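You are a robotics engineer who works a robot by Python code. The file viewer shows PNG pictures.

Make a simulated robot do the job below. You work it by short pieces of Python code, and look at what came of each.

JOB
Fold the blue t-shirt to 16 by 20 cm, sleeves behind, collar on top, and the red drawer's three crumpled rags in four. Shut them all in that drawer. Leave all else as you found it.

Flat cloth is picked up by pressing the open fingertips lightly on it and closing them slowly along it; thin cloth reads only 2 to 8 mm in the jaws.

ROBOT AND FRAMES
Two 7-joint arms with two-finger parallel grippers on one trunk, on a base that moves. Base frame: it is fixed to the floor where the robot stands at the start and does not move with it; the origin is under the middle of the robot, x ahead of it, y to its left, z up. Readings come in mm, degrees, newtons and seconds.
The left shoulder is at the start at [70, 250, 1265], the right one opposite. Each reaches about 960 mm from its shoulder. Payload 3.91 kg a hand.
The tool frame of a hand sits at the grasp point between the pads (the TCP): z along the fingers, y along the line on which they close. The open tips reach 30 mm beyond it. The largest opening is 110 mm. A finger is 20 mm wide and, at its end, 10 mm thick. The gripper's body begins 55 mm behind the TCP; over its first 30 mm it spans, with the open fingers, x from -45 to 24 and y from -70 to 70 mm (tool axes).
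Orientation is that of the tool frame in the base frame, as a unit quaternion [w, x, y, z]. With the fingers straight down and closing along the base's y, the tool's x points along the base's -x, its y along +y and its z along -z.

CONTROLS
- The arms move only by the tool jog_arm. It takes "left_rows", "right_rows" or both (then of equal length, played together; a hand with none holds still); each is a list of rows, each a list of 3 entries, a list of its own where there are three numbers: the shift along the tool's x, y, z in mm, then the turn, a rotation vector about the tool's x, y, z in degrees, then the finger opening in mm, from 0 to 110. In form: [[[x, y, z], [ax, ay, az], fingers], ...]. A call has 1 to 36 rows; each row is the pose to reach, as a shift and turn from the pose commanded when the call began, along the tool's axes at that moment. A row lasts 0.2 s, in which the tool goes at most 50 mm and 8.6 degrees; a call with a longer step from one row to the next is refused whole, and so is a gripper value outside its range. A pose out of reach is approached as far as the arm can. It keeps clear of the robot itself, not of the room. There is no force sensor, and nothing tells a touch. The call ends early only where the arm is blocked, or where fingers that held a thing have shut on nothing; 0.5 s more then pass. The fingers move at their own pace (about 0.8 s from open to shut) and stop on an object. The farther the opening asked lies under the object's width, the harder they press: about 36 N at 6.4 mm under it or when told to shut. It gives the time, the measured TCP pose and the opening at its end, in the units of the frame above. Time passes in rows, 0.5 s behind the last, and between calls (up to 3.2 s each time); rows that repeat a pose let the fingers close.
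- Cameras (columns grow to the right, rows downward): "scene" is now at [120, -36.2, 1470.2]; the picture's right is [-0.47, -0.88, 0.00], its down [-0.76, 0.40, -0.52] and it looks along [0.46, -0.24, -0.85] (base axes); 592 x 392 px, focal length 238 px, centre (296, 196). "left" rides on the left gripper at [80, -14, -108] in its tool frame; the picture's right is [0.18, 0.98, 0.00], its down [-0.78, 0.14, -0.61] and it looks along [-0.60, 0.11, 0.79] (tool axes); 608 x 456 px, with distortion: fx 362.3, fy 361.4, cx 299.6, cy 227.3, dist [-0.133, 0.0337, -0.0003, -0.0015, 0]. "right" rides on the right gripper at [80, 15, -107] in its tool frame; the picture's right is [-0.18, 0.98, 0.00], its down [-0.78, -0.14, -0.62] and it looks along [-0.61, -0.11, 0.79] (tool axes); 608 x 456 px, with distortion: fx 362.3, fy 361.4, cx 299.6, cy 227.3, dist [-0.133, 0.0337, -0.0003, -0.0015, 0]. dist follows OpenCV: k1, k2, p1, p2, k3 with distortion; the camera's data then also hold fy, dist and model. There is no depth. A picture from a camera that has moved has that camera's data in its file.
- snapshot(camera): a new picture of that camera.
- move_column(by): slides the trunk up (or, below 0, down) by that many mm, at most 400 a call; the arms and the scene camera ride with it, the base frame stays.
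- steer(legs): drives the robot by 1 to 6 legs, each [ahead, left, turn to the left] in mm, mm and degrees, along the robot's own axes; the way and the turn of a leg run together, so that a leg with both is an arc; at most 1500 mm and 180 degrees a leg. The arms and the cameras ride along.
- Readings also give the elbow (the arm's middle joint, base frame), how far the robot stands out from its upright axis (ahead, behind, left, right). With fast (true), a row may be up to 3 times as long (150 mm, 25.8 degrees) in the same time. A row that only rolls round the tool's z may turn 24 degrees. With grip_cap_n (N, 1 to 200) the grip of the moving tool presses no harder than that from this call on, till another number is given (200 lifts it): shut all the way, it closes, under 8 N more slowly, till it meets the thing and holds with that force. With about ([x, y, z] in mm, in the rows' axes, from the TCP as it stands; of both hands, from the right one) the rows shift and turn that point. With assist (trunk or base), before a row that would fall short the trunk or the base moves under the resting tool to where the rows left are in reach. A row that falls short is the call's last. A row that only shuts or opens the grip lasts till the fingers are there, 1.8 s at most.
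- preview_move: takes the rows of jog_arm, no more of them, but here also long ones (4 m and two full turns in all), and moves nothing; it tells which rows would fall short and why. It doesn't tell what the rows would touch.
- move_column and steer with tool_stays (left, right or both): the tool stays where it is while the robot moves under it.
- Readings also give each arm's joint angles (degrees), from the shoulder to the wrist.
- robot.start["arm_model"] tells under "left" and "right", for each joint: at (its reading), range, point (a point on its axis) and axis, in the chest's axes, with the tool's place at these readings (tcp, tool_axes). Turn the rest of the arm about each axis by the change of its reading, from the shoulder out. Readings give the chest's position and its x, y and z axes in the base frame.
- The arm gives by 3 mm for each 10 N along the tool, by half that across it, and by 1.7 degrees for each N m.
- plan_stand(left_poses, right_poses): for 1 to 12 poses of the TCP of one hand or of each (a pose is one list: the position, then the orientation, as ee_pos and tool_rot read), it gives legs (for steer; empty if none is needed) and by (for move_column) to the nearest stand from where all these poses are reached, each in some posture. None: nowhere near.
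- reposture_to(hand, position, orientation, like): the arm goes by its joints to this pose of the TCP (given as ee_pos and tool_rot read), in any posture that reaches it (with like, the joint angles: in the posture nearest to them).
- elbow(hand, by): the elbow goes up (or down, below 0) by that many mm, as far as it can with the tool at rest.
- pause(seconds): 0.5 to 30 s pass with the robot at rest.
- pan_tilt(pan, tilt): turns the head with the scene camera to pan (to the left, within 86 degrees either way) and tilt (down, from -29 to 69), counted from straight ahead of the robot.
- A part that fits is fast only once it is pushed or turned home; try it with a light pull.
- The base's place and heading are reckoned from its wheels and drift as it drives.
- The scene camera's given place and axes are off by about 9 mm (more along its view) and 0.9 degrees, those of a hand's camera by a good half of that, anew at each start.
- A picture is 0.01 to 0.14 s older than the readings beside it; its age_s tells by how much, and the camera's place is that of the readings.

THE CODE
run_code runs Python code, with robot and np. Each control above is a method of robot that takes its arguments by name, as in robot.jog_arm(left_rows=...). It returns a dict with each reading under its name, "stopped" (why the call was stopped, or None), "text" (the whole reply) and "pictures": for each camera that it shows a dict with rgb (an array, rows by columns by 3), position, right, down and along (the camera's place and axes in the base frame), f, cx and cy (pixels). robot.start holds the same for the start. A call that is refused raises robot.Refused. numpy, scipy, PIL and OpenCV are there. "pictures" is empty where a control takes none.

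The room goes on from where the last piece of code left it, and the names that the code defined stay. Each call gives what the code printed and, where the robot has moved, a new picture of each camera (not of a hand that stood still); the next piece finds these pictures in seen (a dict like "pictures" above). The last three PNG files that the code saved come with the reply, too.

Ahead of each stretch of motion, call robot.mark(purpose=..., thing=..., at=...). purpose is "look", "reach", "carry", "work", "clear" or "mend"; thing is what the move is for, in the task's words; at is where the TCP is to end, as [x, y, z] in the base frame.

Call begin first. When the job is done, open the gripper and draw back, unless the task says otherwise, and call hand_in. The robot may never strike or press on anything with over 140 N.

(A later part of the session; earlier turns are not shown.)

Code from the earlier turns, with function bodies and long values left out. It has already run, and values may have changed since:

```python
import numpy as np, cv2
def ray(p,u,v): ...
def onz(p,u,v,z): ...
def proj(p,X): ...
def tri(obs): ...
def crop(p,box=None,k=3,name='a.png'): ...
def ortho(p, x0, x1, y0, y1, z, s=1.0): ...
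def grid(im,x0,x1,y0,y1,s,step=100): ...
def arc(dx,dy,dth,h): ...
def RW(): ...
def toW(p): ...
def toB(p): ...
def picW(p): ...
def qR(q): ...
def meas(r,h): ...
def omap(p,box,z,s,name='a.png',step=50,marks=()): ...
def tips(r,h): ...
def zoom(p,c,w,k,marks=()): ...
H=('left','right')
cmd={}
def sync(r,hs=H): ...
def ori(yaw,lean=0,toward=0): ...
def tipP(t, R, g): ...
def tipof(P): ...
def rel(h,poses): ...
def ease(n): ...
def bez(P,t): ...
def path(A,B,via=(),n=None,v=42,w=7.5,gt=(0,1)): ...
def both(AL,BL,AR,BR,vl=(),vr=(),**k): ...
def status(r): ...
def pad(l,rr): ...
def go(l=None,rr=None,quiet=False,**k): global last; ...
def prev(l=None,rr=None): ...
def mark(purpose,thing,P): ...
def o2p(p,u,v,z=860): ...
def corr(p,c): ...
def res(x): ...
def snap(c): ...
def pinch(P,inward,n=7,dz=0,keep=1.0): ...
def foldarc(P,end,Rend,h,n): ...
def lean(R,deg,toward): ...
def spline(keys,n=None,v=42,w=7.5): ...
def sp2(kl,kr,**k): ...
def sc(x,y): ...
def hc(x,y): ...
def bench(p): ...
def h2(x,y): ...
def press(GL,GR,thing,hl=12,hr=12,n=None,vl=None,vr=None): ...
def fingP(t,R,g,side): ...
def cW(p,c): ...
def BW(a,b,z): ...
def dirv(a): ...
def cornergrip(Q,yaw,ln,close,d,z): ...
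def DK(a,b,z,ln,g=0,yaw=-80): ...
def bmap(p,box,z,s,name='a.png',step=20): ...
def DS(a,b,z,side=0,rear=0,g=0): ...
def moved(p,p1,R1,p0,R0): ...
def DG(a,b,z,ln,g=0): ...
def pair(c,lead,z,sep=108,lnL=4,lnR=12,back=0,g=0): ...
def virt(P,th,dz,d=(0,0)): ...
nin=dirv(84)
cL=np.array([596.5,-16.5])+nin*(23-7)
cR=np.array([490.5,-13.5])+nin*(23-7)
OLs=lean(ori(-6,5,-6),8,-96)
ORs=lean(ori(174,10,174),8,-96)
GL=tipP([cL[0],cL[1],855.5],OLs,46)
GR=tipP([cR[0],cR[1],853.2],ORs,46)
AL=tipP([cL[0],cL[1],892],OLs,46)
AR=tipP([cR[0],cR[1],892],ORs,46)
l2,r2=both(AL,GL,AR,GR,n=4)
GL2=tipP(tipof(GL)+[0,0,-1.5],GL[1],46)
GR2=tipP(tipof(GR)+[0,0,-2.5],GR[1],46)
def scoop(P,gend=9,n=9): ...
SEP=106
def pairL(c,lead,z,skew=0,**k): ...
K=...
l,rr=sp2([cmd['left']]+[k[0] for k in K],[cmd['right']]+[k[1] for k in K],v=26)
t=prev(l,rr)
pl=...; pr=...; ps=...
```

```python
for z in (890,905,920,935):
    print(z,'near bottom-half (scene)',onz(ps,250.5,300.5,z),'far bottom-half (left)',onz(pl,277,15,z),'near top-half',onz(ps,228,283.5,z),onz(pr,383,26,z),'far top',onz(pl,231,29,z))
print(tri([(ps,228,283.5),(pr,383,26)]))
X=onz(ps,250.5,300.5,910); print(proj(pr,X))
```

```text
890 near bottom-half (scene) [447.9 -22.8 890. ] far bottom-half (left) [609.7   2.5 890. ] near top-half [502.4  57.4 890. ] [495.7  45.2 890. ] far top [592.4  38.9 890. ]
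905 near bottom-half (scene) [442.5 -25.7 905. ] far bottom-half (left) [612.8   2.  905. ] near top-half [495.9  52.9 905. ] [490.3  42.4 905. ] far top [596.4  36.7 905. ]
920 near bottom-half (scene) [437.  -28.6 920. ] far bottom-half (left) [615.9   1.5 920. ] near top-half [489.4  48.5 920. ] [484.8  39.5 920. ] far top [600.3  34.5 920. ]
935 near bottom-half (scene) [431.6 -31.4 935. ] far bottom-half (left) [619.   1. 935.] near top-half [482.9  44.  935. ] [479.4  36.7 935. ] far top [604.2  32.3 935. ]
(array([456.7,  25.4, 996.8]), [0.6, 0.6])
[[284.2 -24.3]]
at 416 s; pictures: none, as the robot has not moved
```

```python
K=[pairL((520,-85),-66,1130,skew=4,lnL=4,lnR=11),pairL((495,-150),-35,1148,skew=2,lnL=3,lnR=12)]
l,rr=sp2([cmd['left']]+[k[0] for k in K],[cmd['right']]+[k[1] for k in K],v=36,w=7)
t=prev(l,rr); print(t,len(l))
th=-44
K2=[pairL((270,-505),-25,1138,lnL=2,lnR=12),pairL((170,-515),0,1020,lnL=0,lnR=12),pairL(BW(-268,150,0),10,860,lnL=-2,lnR=13),pairL(BW(-255,150,0),10,790,lnL=-3,lnR=14),pairL(BW(-170,150,0),10,700,lnL=-4,lnR=15),pairL(BW(-60,150,0),10,620,lnL=-5,lnR=15,back=12)]
print(prev(l+[virt(k[0],th,0) for k in K2],rr+[virt(k[1],th,0) for k in K2]))
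if 'every row' in t:
    r=go(l,rr)
    robot.mark(purpose='carry',thing='blue t-shirt',at=[float(x) for x in toB(np.array([330,-500,1178.]))])
    r=robot.steer(legs=[[0,0,th]]); last=r; print(r['stopped'],r['robot x, y, heading'])
    old=dict(cmd); sync(r); print([tipof(cmd[h]) for h in H],cmd['left'][2],cmd['right'][2],r['left_finger_gap'],r['right_finger_gap'])
    pr=snap('right'); pl=snap('left'); ps=snap('scene')
    crop(ps,None,2,'c.png')
```

```text
every row is in reach 10
every row is in reach
left tip [ 524.5 -107.  1147. ] meas-cmd [ 0.1 -1.2 -1. ] rot err 0.5 gap 7.5 J [79.5, 29.2, -87.2, 110.5, 82.5, -89.4, -44.0]
right tip [ 465.5 -193.7 1148.8] meas-cmd [0.2 0.4 0.9] rot err 0.4 gap 6.6 J [68.7, 29.8, -79.0, 125.2, 67.7, -90.9, 36.7]
t 421.6 stopped None chest z 1429.6
None [407.6, 371.0, -71.3]
[array([ 428.9, -465.2, 1146.9]), array([ 326.1, -487.5, 1148.8])] 0.0 0.0 7.3 6.6
at 424 s; pictures: scene, right, left, c.png
```

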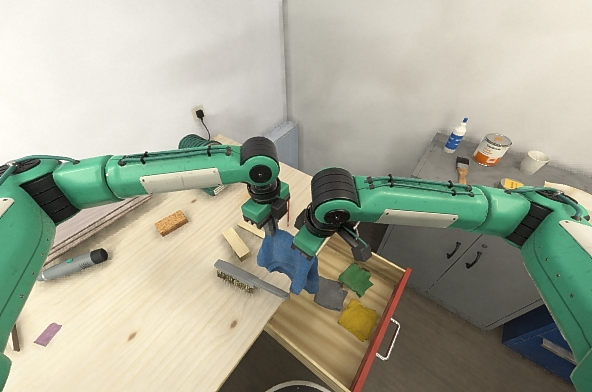

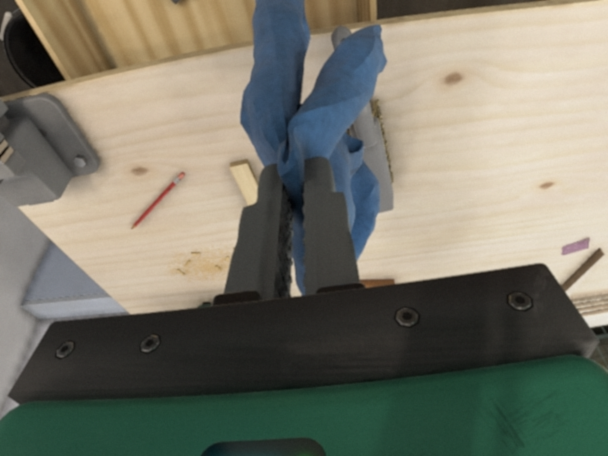

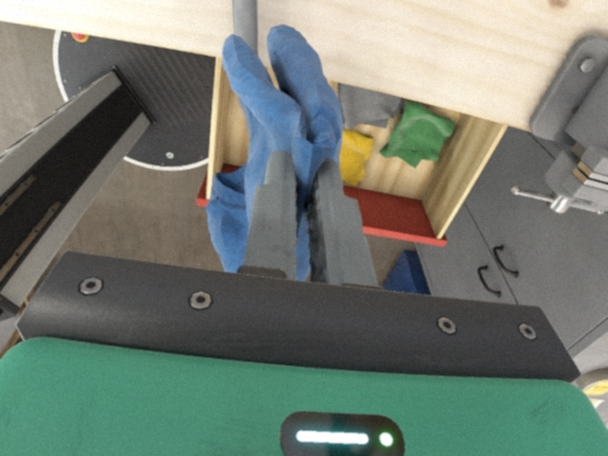

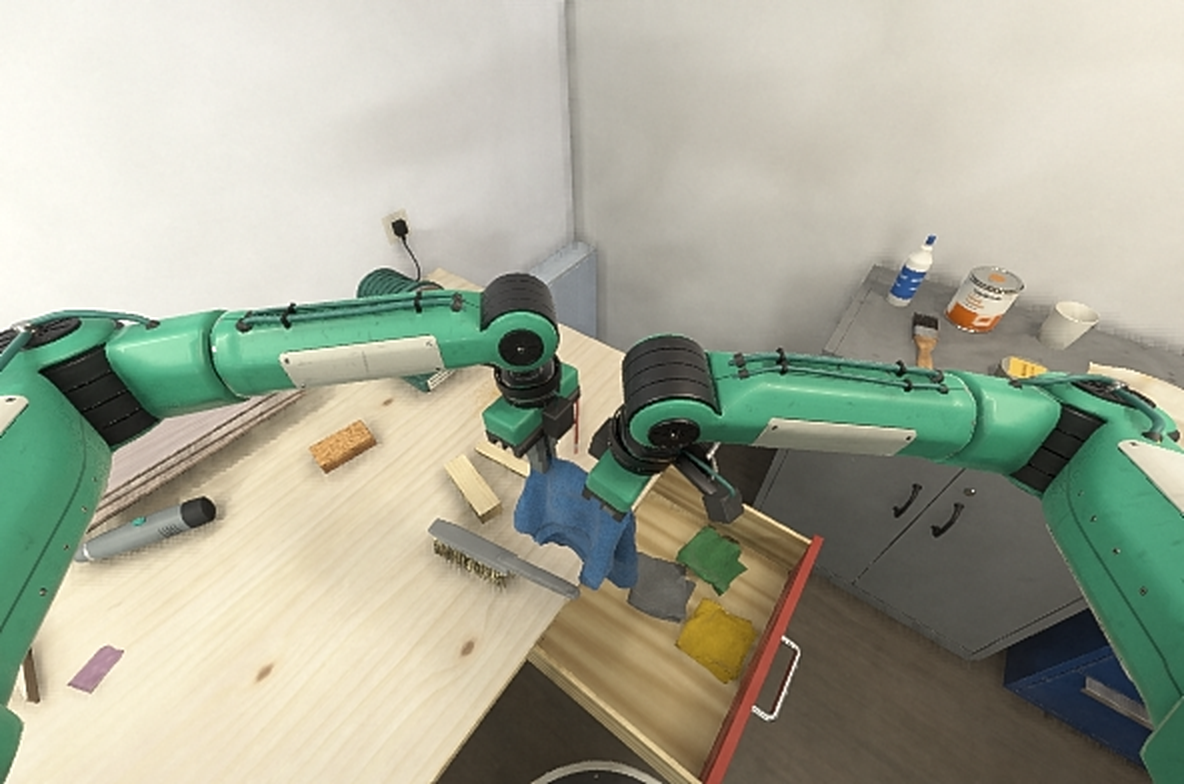

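```python
ps=snap('scene'); pl=snap('left'); pr=snap('right')
bmap(ps,(-400,40,-280,300),608,1.8,'a.png',step=40)
bmap(ps,(-400,40,-280,300),722,1.8,'b.png',step=40)
bmap(pl,(-400,40,-280,300),608,1.8,'c.png',step=40)
for h in H:
    p,R_=meas(last,h); print(h,tipof(cmd[h]),cmd[h][2],last[h+'_finger_gap'])
print(last['robot x, y, heading'],last['time_s'])
```

```text
left [ 428.9 -465.2 1146.9] 0.0 7.3
right [ 326.1 -487.5 1148.8] 0.0 6.6
[407.6, 371.0, -71.3] 424.2
at 425 s; pictures: a.png, b.png, c.png
```

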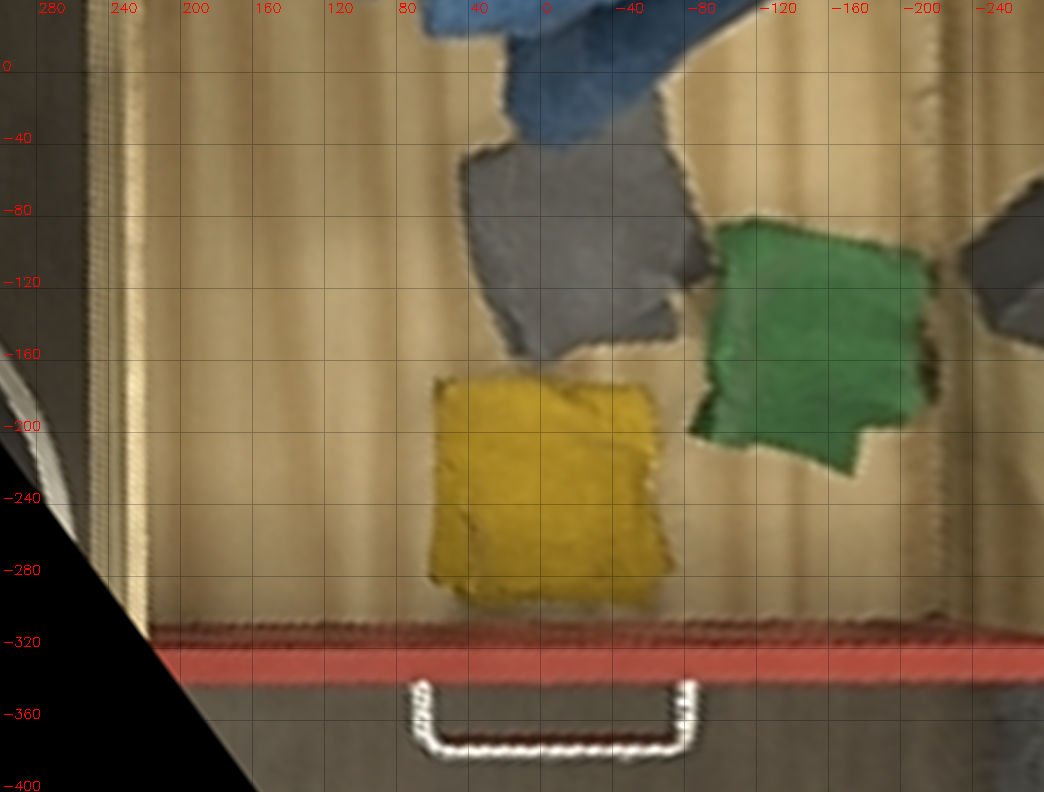

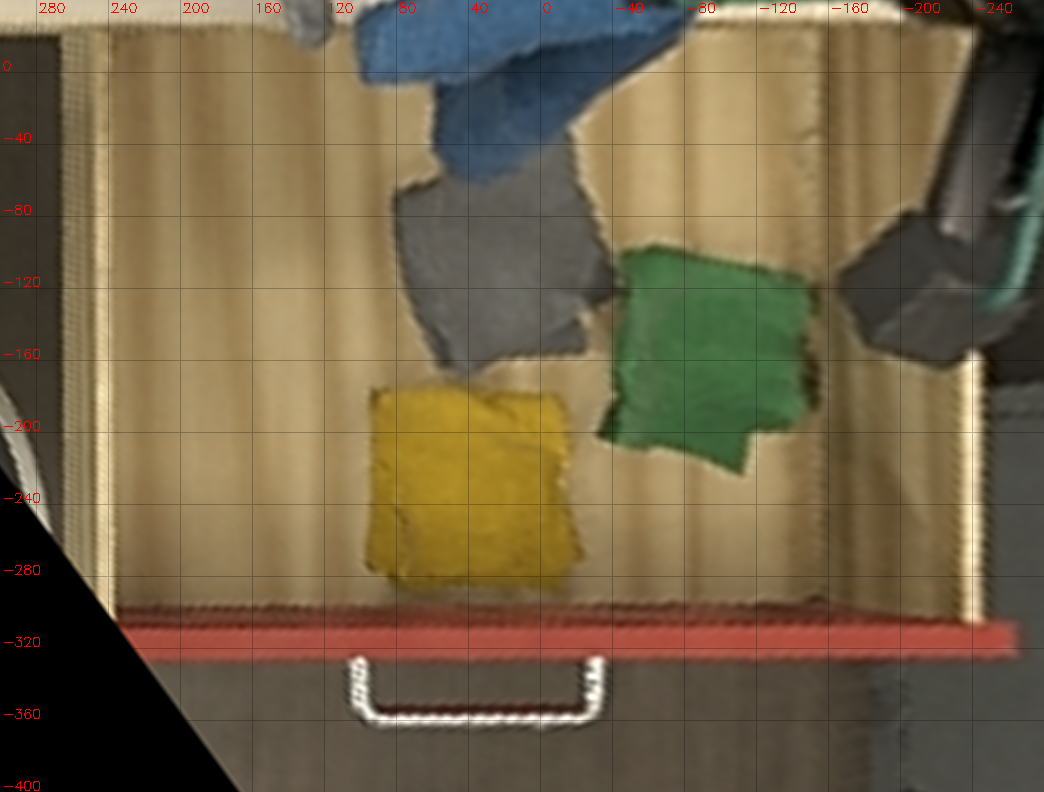

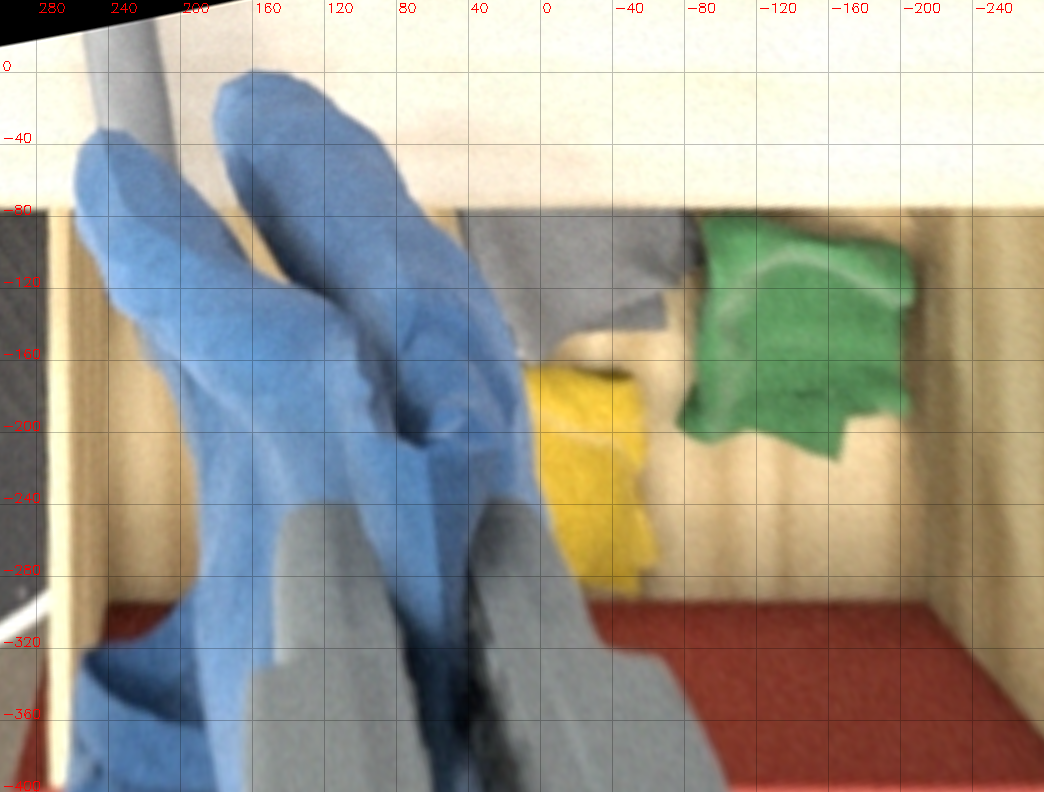

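```python
K2=[pairL((320,-497),-52,1146,skew=2,lnL=3,lnR=12),pairL((255,-508),-24,1132,skew=2,lnL=2,lnR=12),pairL((170,-513),0,1020,skew=1,lnL=0,lnR=12),pairL(BW(-252,150,0),10,850,skew=1,lnL=-2,lnR=13)]
l,rr=sp2([cmd['left']]+[k[0] for k in K2],[cmd['right']]+[k[1] for k in K2],v=32,w=6.5)
print('sep',[round(float(np.linalg.norm(tipof(a)-tipof(b)))) for a,b in zip(l,rr)])
t=prev(l,rr); print(t,len(l))
if 'every row' in t:
    mark('carry','blue t-shirt',K2[-1][1])
    r=go(l,rr)
    print('elbows',bench(toW(r['left_elbow'])),bench(toW(r['right_elbow'])))
    pr=snap('right'); pl=snap('left'); ps=snap('scene')
    crop(pl,None,1.6,'a.png'); crop(pr,None,1.6,'b.png'); crop(ps,(220,220,440,392),5,'c.png')
```

```text
sep [105, 105, 104, 104, 104, 103, 103, 102, 102, 103, 103, 103, 104, 105, 106, 106, 107, 107, 107, 107, 107, 107, 106]
every row is in reach 23
left tip [ 129.2 -455.5  848.8] meas-cmd [ 1.2 -1.1 -1.2] rot err 0.3 gap 7.1 J [46.9, -3.2, -108.2, 90.4, 47.4, -79.9, 68.2]
right tip [ 147.4 -558.7  850.2] meas-cmd [ 0.1 -0.3  0.2] rot err 0.2 gap 6.6 J [47.1, 48.5, -96.8, 107.5, 61.7, -61.3, -78.8]
t 430.7 stopped None chest z 1429.5
elbows [  77.5  344.6 1153. ] [-569.5  -34.4 1237.9]
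at 431 s; pictures: scene, right, left, a.png, b.png, c.png
```

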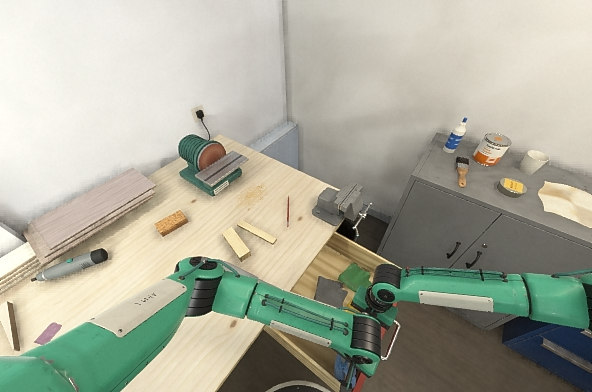

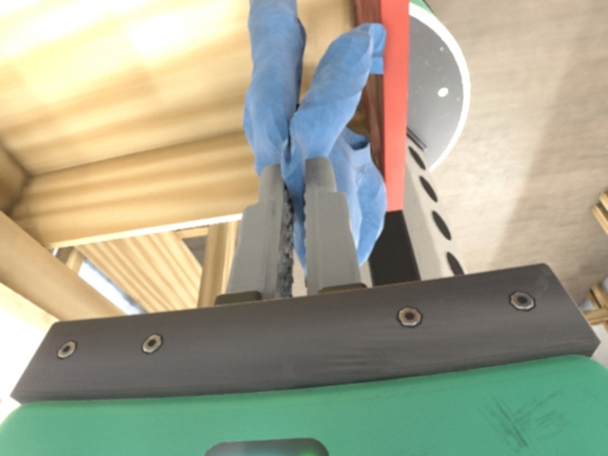

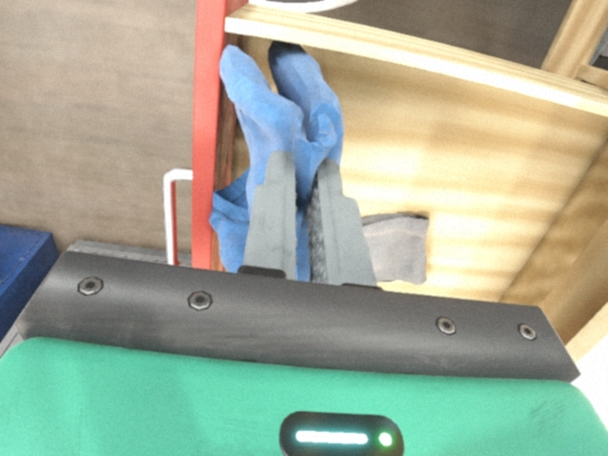

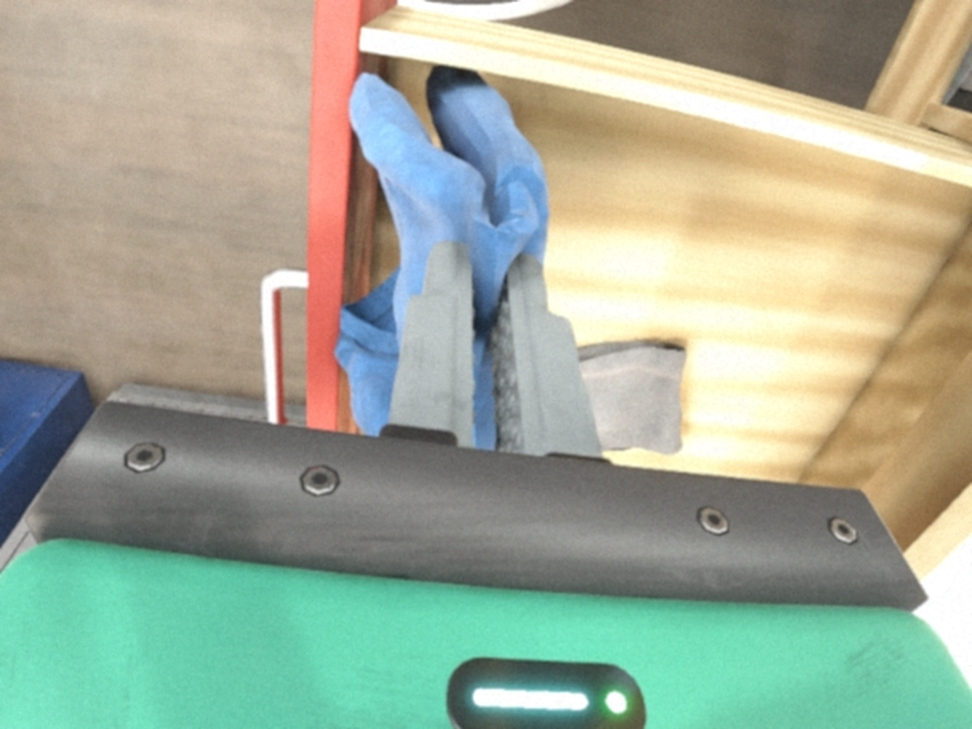

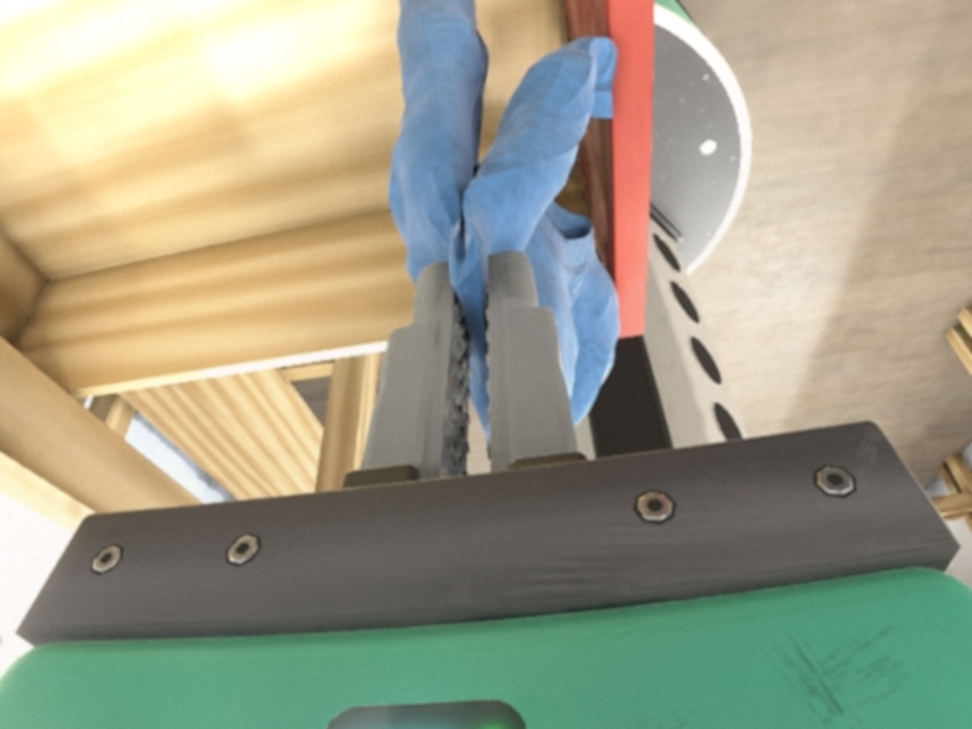

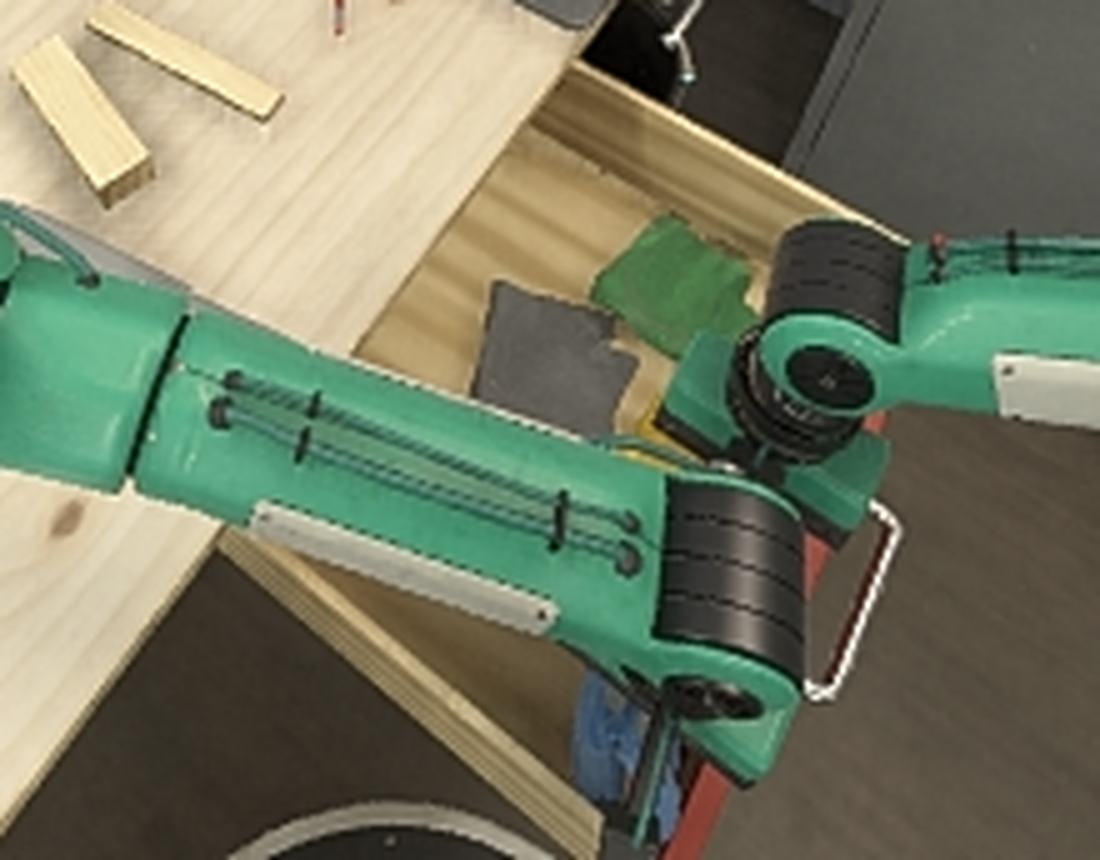

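```python
print('left wall rim',[bench(onz(pl,x,y,722)) for x,y in ((228,32),(400,62),(560,104))],'shirt left',[bench(onz(pl,285,41,z)) for z in (670,690)])
print('front rim inner',[bench(onz(pl,x,y,725)) for x,y in ((224,35),(212,200))],[bench(onz(pr,x,y,725)) for x,y in ((381,5),(387,205))])
def PB(a,z,lnL,lnR,back=0,b=151): return pairL(BW(a,b,0),10,z,skew=1,lnL=lnL,lnR=lnR,back=back)
K=[PB(-236,838,-2,13,-2),PB(-242,815,-2,13,-4),PB(-262,796,-2,13,-8)]
l,rr=sp2([cmd['left']]+[k[0] for k in K],[cmd['right']]+[k[1] for k in K],v=18,w=5)
t=prev(l,rr); print(t,len(l))
if 'every row' in t:
    r=go(l,rr)
    print('elbows',bench(toW(r['left_elbow'])),bench(toW(r['right_elbow'])))
    pr=snap('right'); pl=snap('left'); ps=snap('scene')
    crop(pl,(130,0,480,280),3,'a.png'); crop(pr,(130,0,480,280),3,'b.png')
```

```text
left wall rim [array([-304.8,  235.3,  722. ]), array([-184.2,  237.1,  722. ]), array([-46.6, 235.9, 722. ])] shirt left [array([-265.9,  228.4,  670. ]), array([-266. ,  231.2,  690. ])]
front rim inner [array([-306.9,  233.4,  725. ]), array([-308.3,  101.3,  725. ])] [array([-311.3,   77.8,  725. ]), array([-314.7,  267.1,  725. ])]
every row is in reach 5
left tip [ 118.9 -456.   795.7] meas-cmd [ 0.8 -1.  -0.3] rot err 0.2 gap 7.1 J [42.0, -1.1, -107.5, 83.5, 47.4, -68.3, 60.8]
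right tip [ 137.1 -559.5  796.2] meas-cmd [-0.2 -0.2  0.3] rot err 0.2 gap 6.6 J [45.0, 42.2, -98.8, 97.5, 62.5, -64.4, -79.7]
t 435.7 stopped None chest z 1429.5
elbows [  75.1  372.2 1129.1] [-535.5  -25.4 1209.1]
at 436 s; pictures: scene, right, left, a.png, b.png
```

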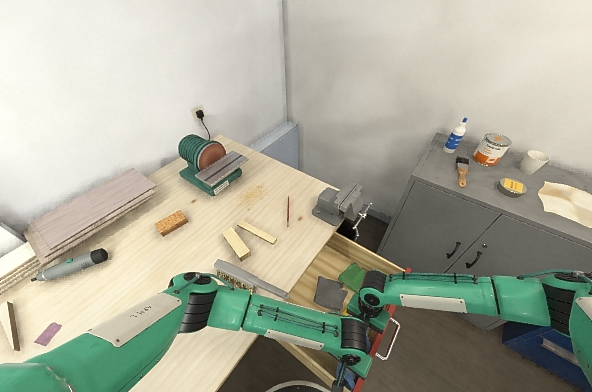

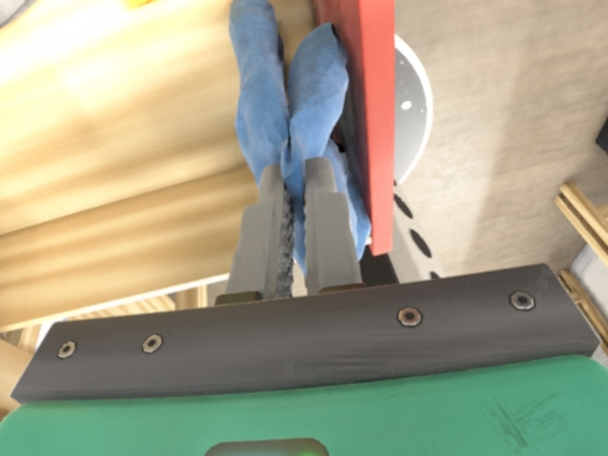

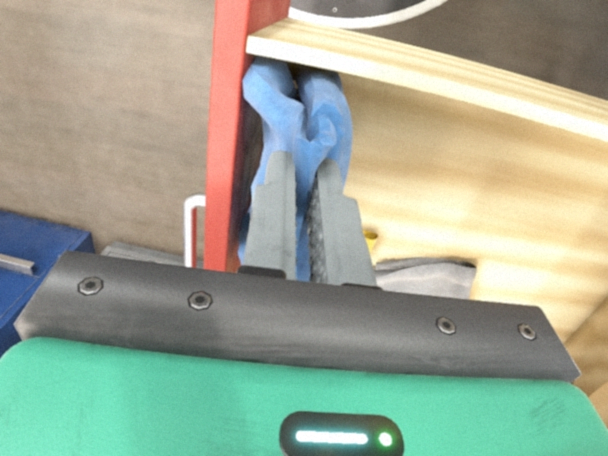

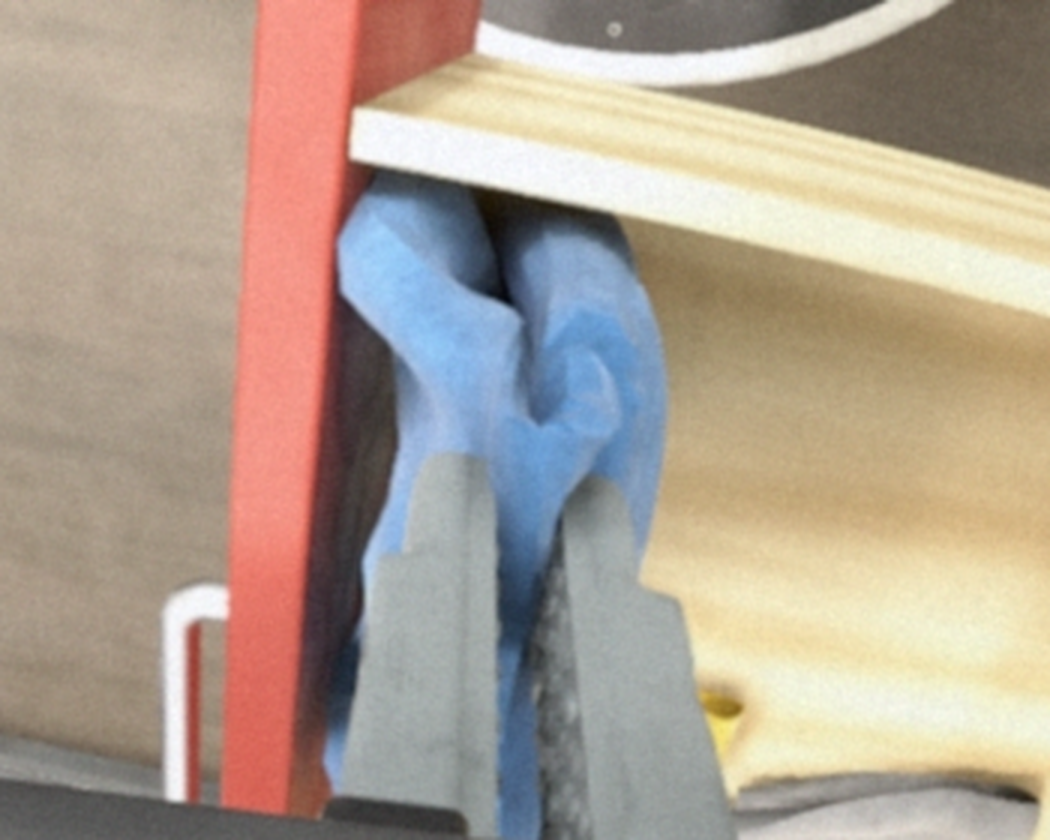

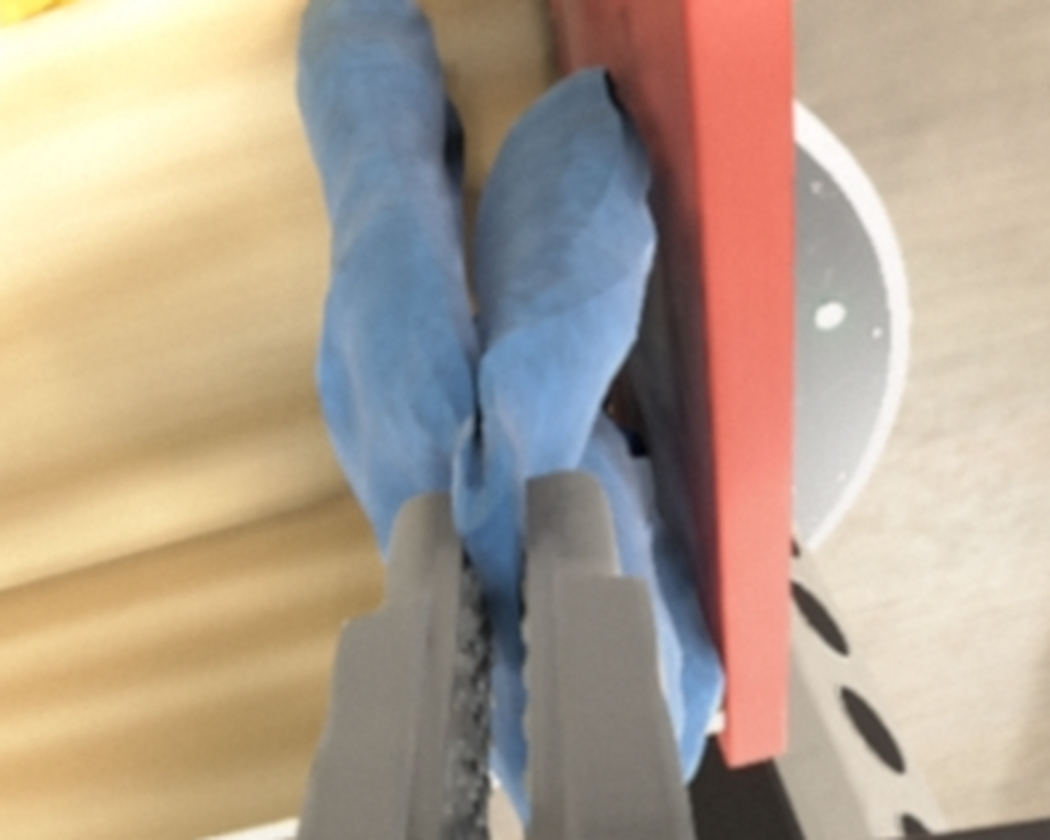

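```python
def segdist(A,B,C,D):
    s=np.linspace(0,1,60)[:,None]; P=A+(B-A)*s; Q=C+(D-C)*s
    return float(np.min(np.linalg.norm(P[:,None]-Q[None],axis=2)))
HT,HH=np.array([345,-439,920.]),np.array([560,-370,912.])
def clear(r):
    p,R_=meas(r,'left'); w=p-R_.apply([0,0,190.]); e=toW(r['left_elbow'])
    print('elbow',bench(e),'wrist',bench(w),'to brush handle %.0f'%segdist(e,w,HT,HH),'to bench edge %.0f'%segdist(e,w,BW(-15,100,850),BW(-15,500,850)))
K=[PB(-243,779,-2,13,-8),PB(-208,750,-3,14,-5),PB(-168,708,-4,14,2),PB(-132,668,-5,15,8)]
l,rr=sp2([cmd['left']]+[k[0] for k in K],[cmd['right']]+[k[1] for k in K],v=20,w=5)
t=prev(l,rr); print(t,len(l))
if 'every row' in t:
    mark('carry','blue t-shirt',PB(-85,617,-5,15,15)[1])
    r=go(l,rr); clear(r)
    pr=snap('right'); pl=snap('left'); ps=snap('scene')
    crop(pl,None,1.7,'a.png'); crop(pr,None,1.7,'b.png'); crop(ps,(200,220,420,392),5,'c.png')
```

```text
every row is in reach 11
left tip [ 247.5 -433.7  667.4] meas-cmd [ 1.6 -1.2 -0.6] rot err 0.2 gap 7.1 J [38.8, -2.7, -113.6, 58.9, 45.1, -63.1, 52.2]
right tip [ 266.2 -536.7  667.7] meas-cmd [ 0.9 -0.  -0.3] rot err 0.2 gap 6.6 J [37.1, 22.7, -94.2, 63.1, 70.4, -42.7, -101.2]
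t 439.1 stopped None chest z 1430.4
elbow [  54.9  381.3 1114.9] wrist [-161.2  184.   884.6] to brush handle 91 to bench edge 130
at 439 s; pictures: scene, right, left, a.png, b.png, c.png
```

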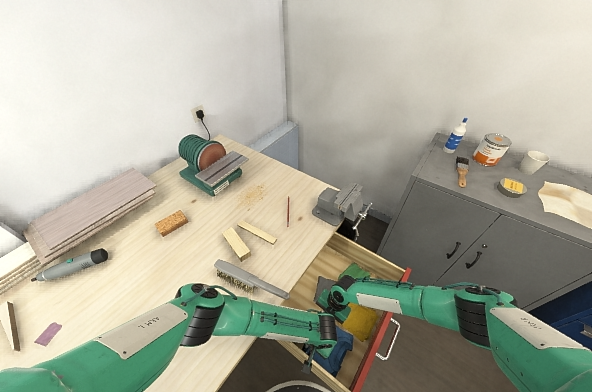

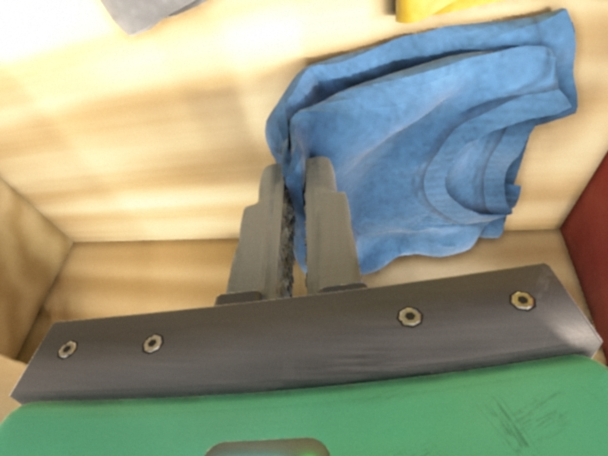

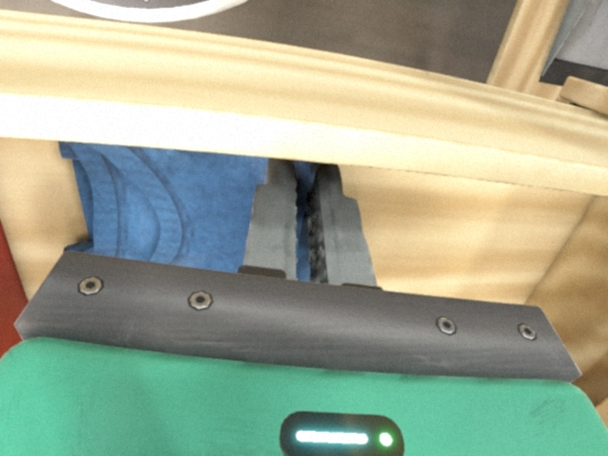

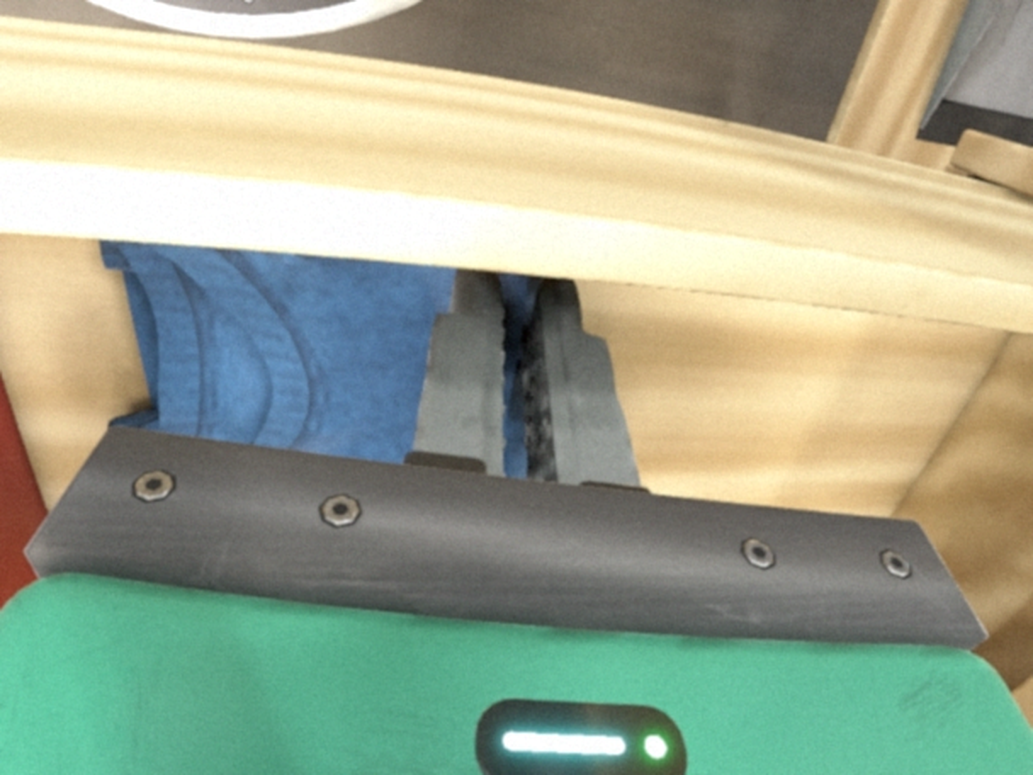

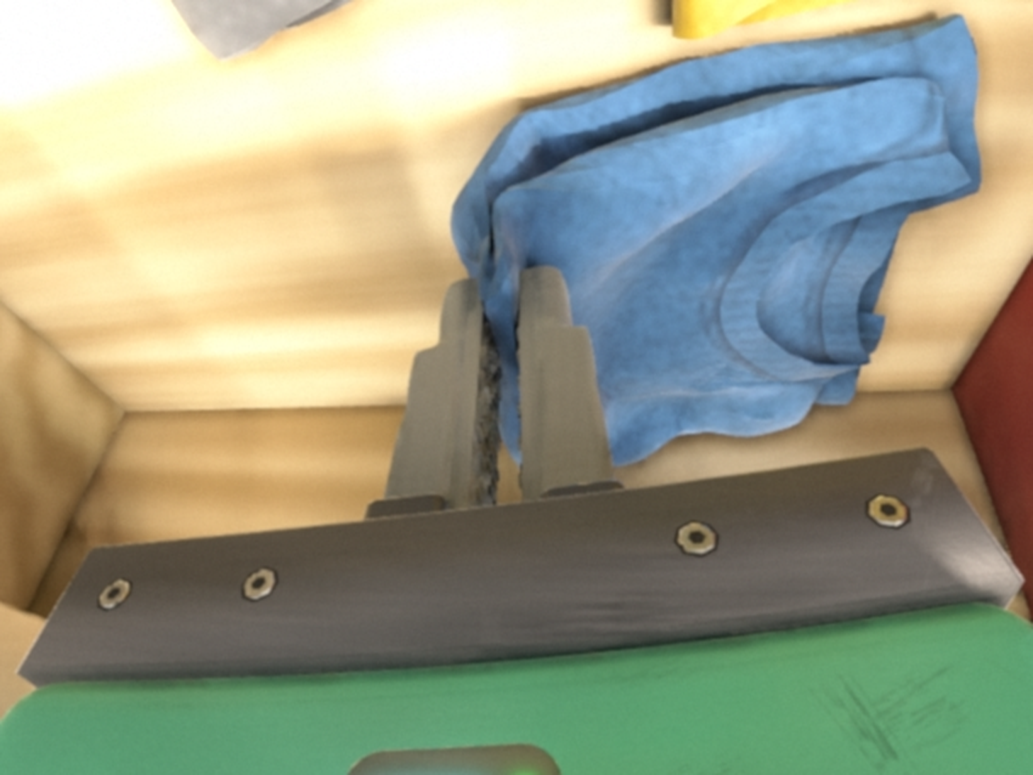

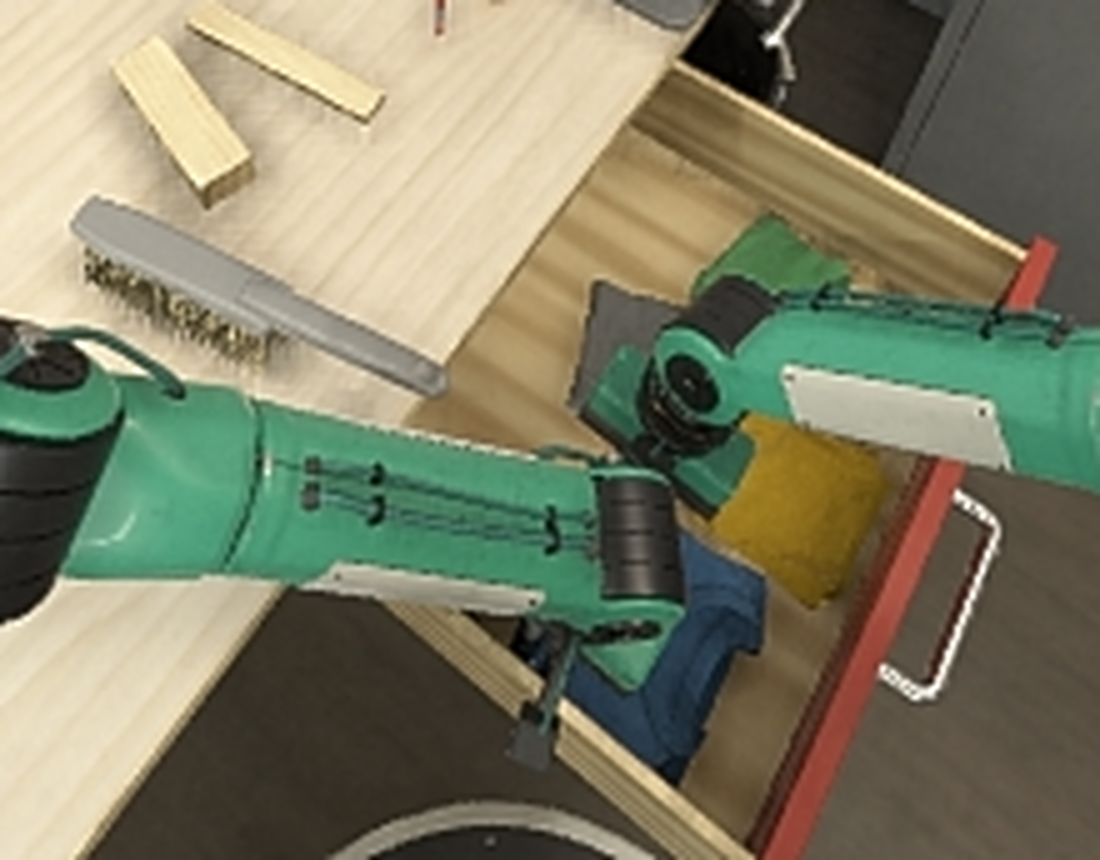

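```python
K=[PB(-110,638,-5,15,9,b=149),PB(-94,619,-5,15,10,b=148)]
l,rr=sp2([cmd['left']]+[k[0] for k in K],[cmd['right']]+[k[1] for k in K],v=18,w=5)
for g,a,z,bk in [(16,-90,619,11),(28,-84,621,12),(40,-78,623,14),(46,-73,625,16)]:
    L_,R_=PB(a,z,-5,15,bk,b=148); l.append((L_[0],L_[1],g)); rr.append((R_[0],R_[1],g))
t=prev(l,rr); print(t,len(l))
if 'every row' in t:
    r=go(l,rr); clear(r)
    pr=snap('right'); pl=snap('left'); ps=snap('scene')
    crop(pr,(150,0,608,300),2.5,'b.png'); crop(ps,(260,260,420,392),6,'c.png'); bmap(pr,(-300,0,20,280),620,3.5,'a.png')
```

```text
every row is in reach 9
left tip [ 306.3 -426.   624.8] meas-cmd [ 1.7 -0.8 -0.2] rot err 0.2 gap 45.7 J [36.4, -5.9, -116.5, 44.7, 43.2, -60.3, 49.5]
right tip [ 324.8 -529.7  625.9] meas-cmd [ 0.8 -0.4  0.8] rot err 0.4 gap 45.7 J [33.1, 12.1, -87.0, 43.2, 80.7, -35.4, -122.3]
t 441.5 stopped None chest z 1429.4
elbow [  28.   380.9 1106. ] wrist [-132.8  181.3  835.4] to brush handle 77 to bench edge 94
at 442 s; pictures: scene, right, left, b.png, c.png, a.png
```

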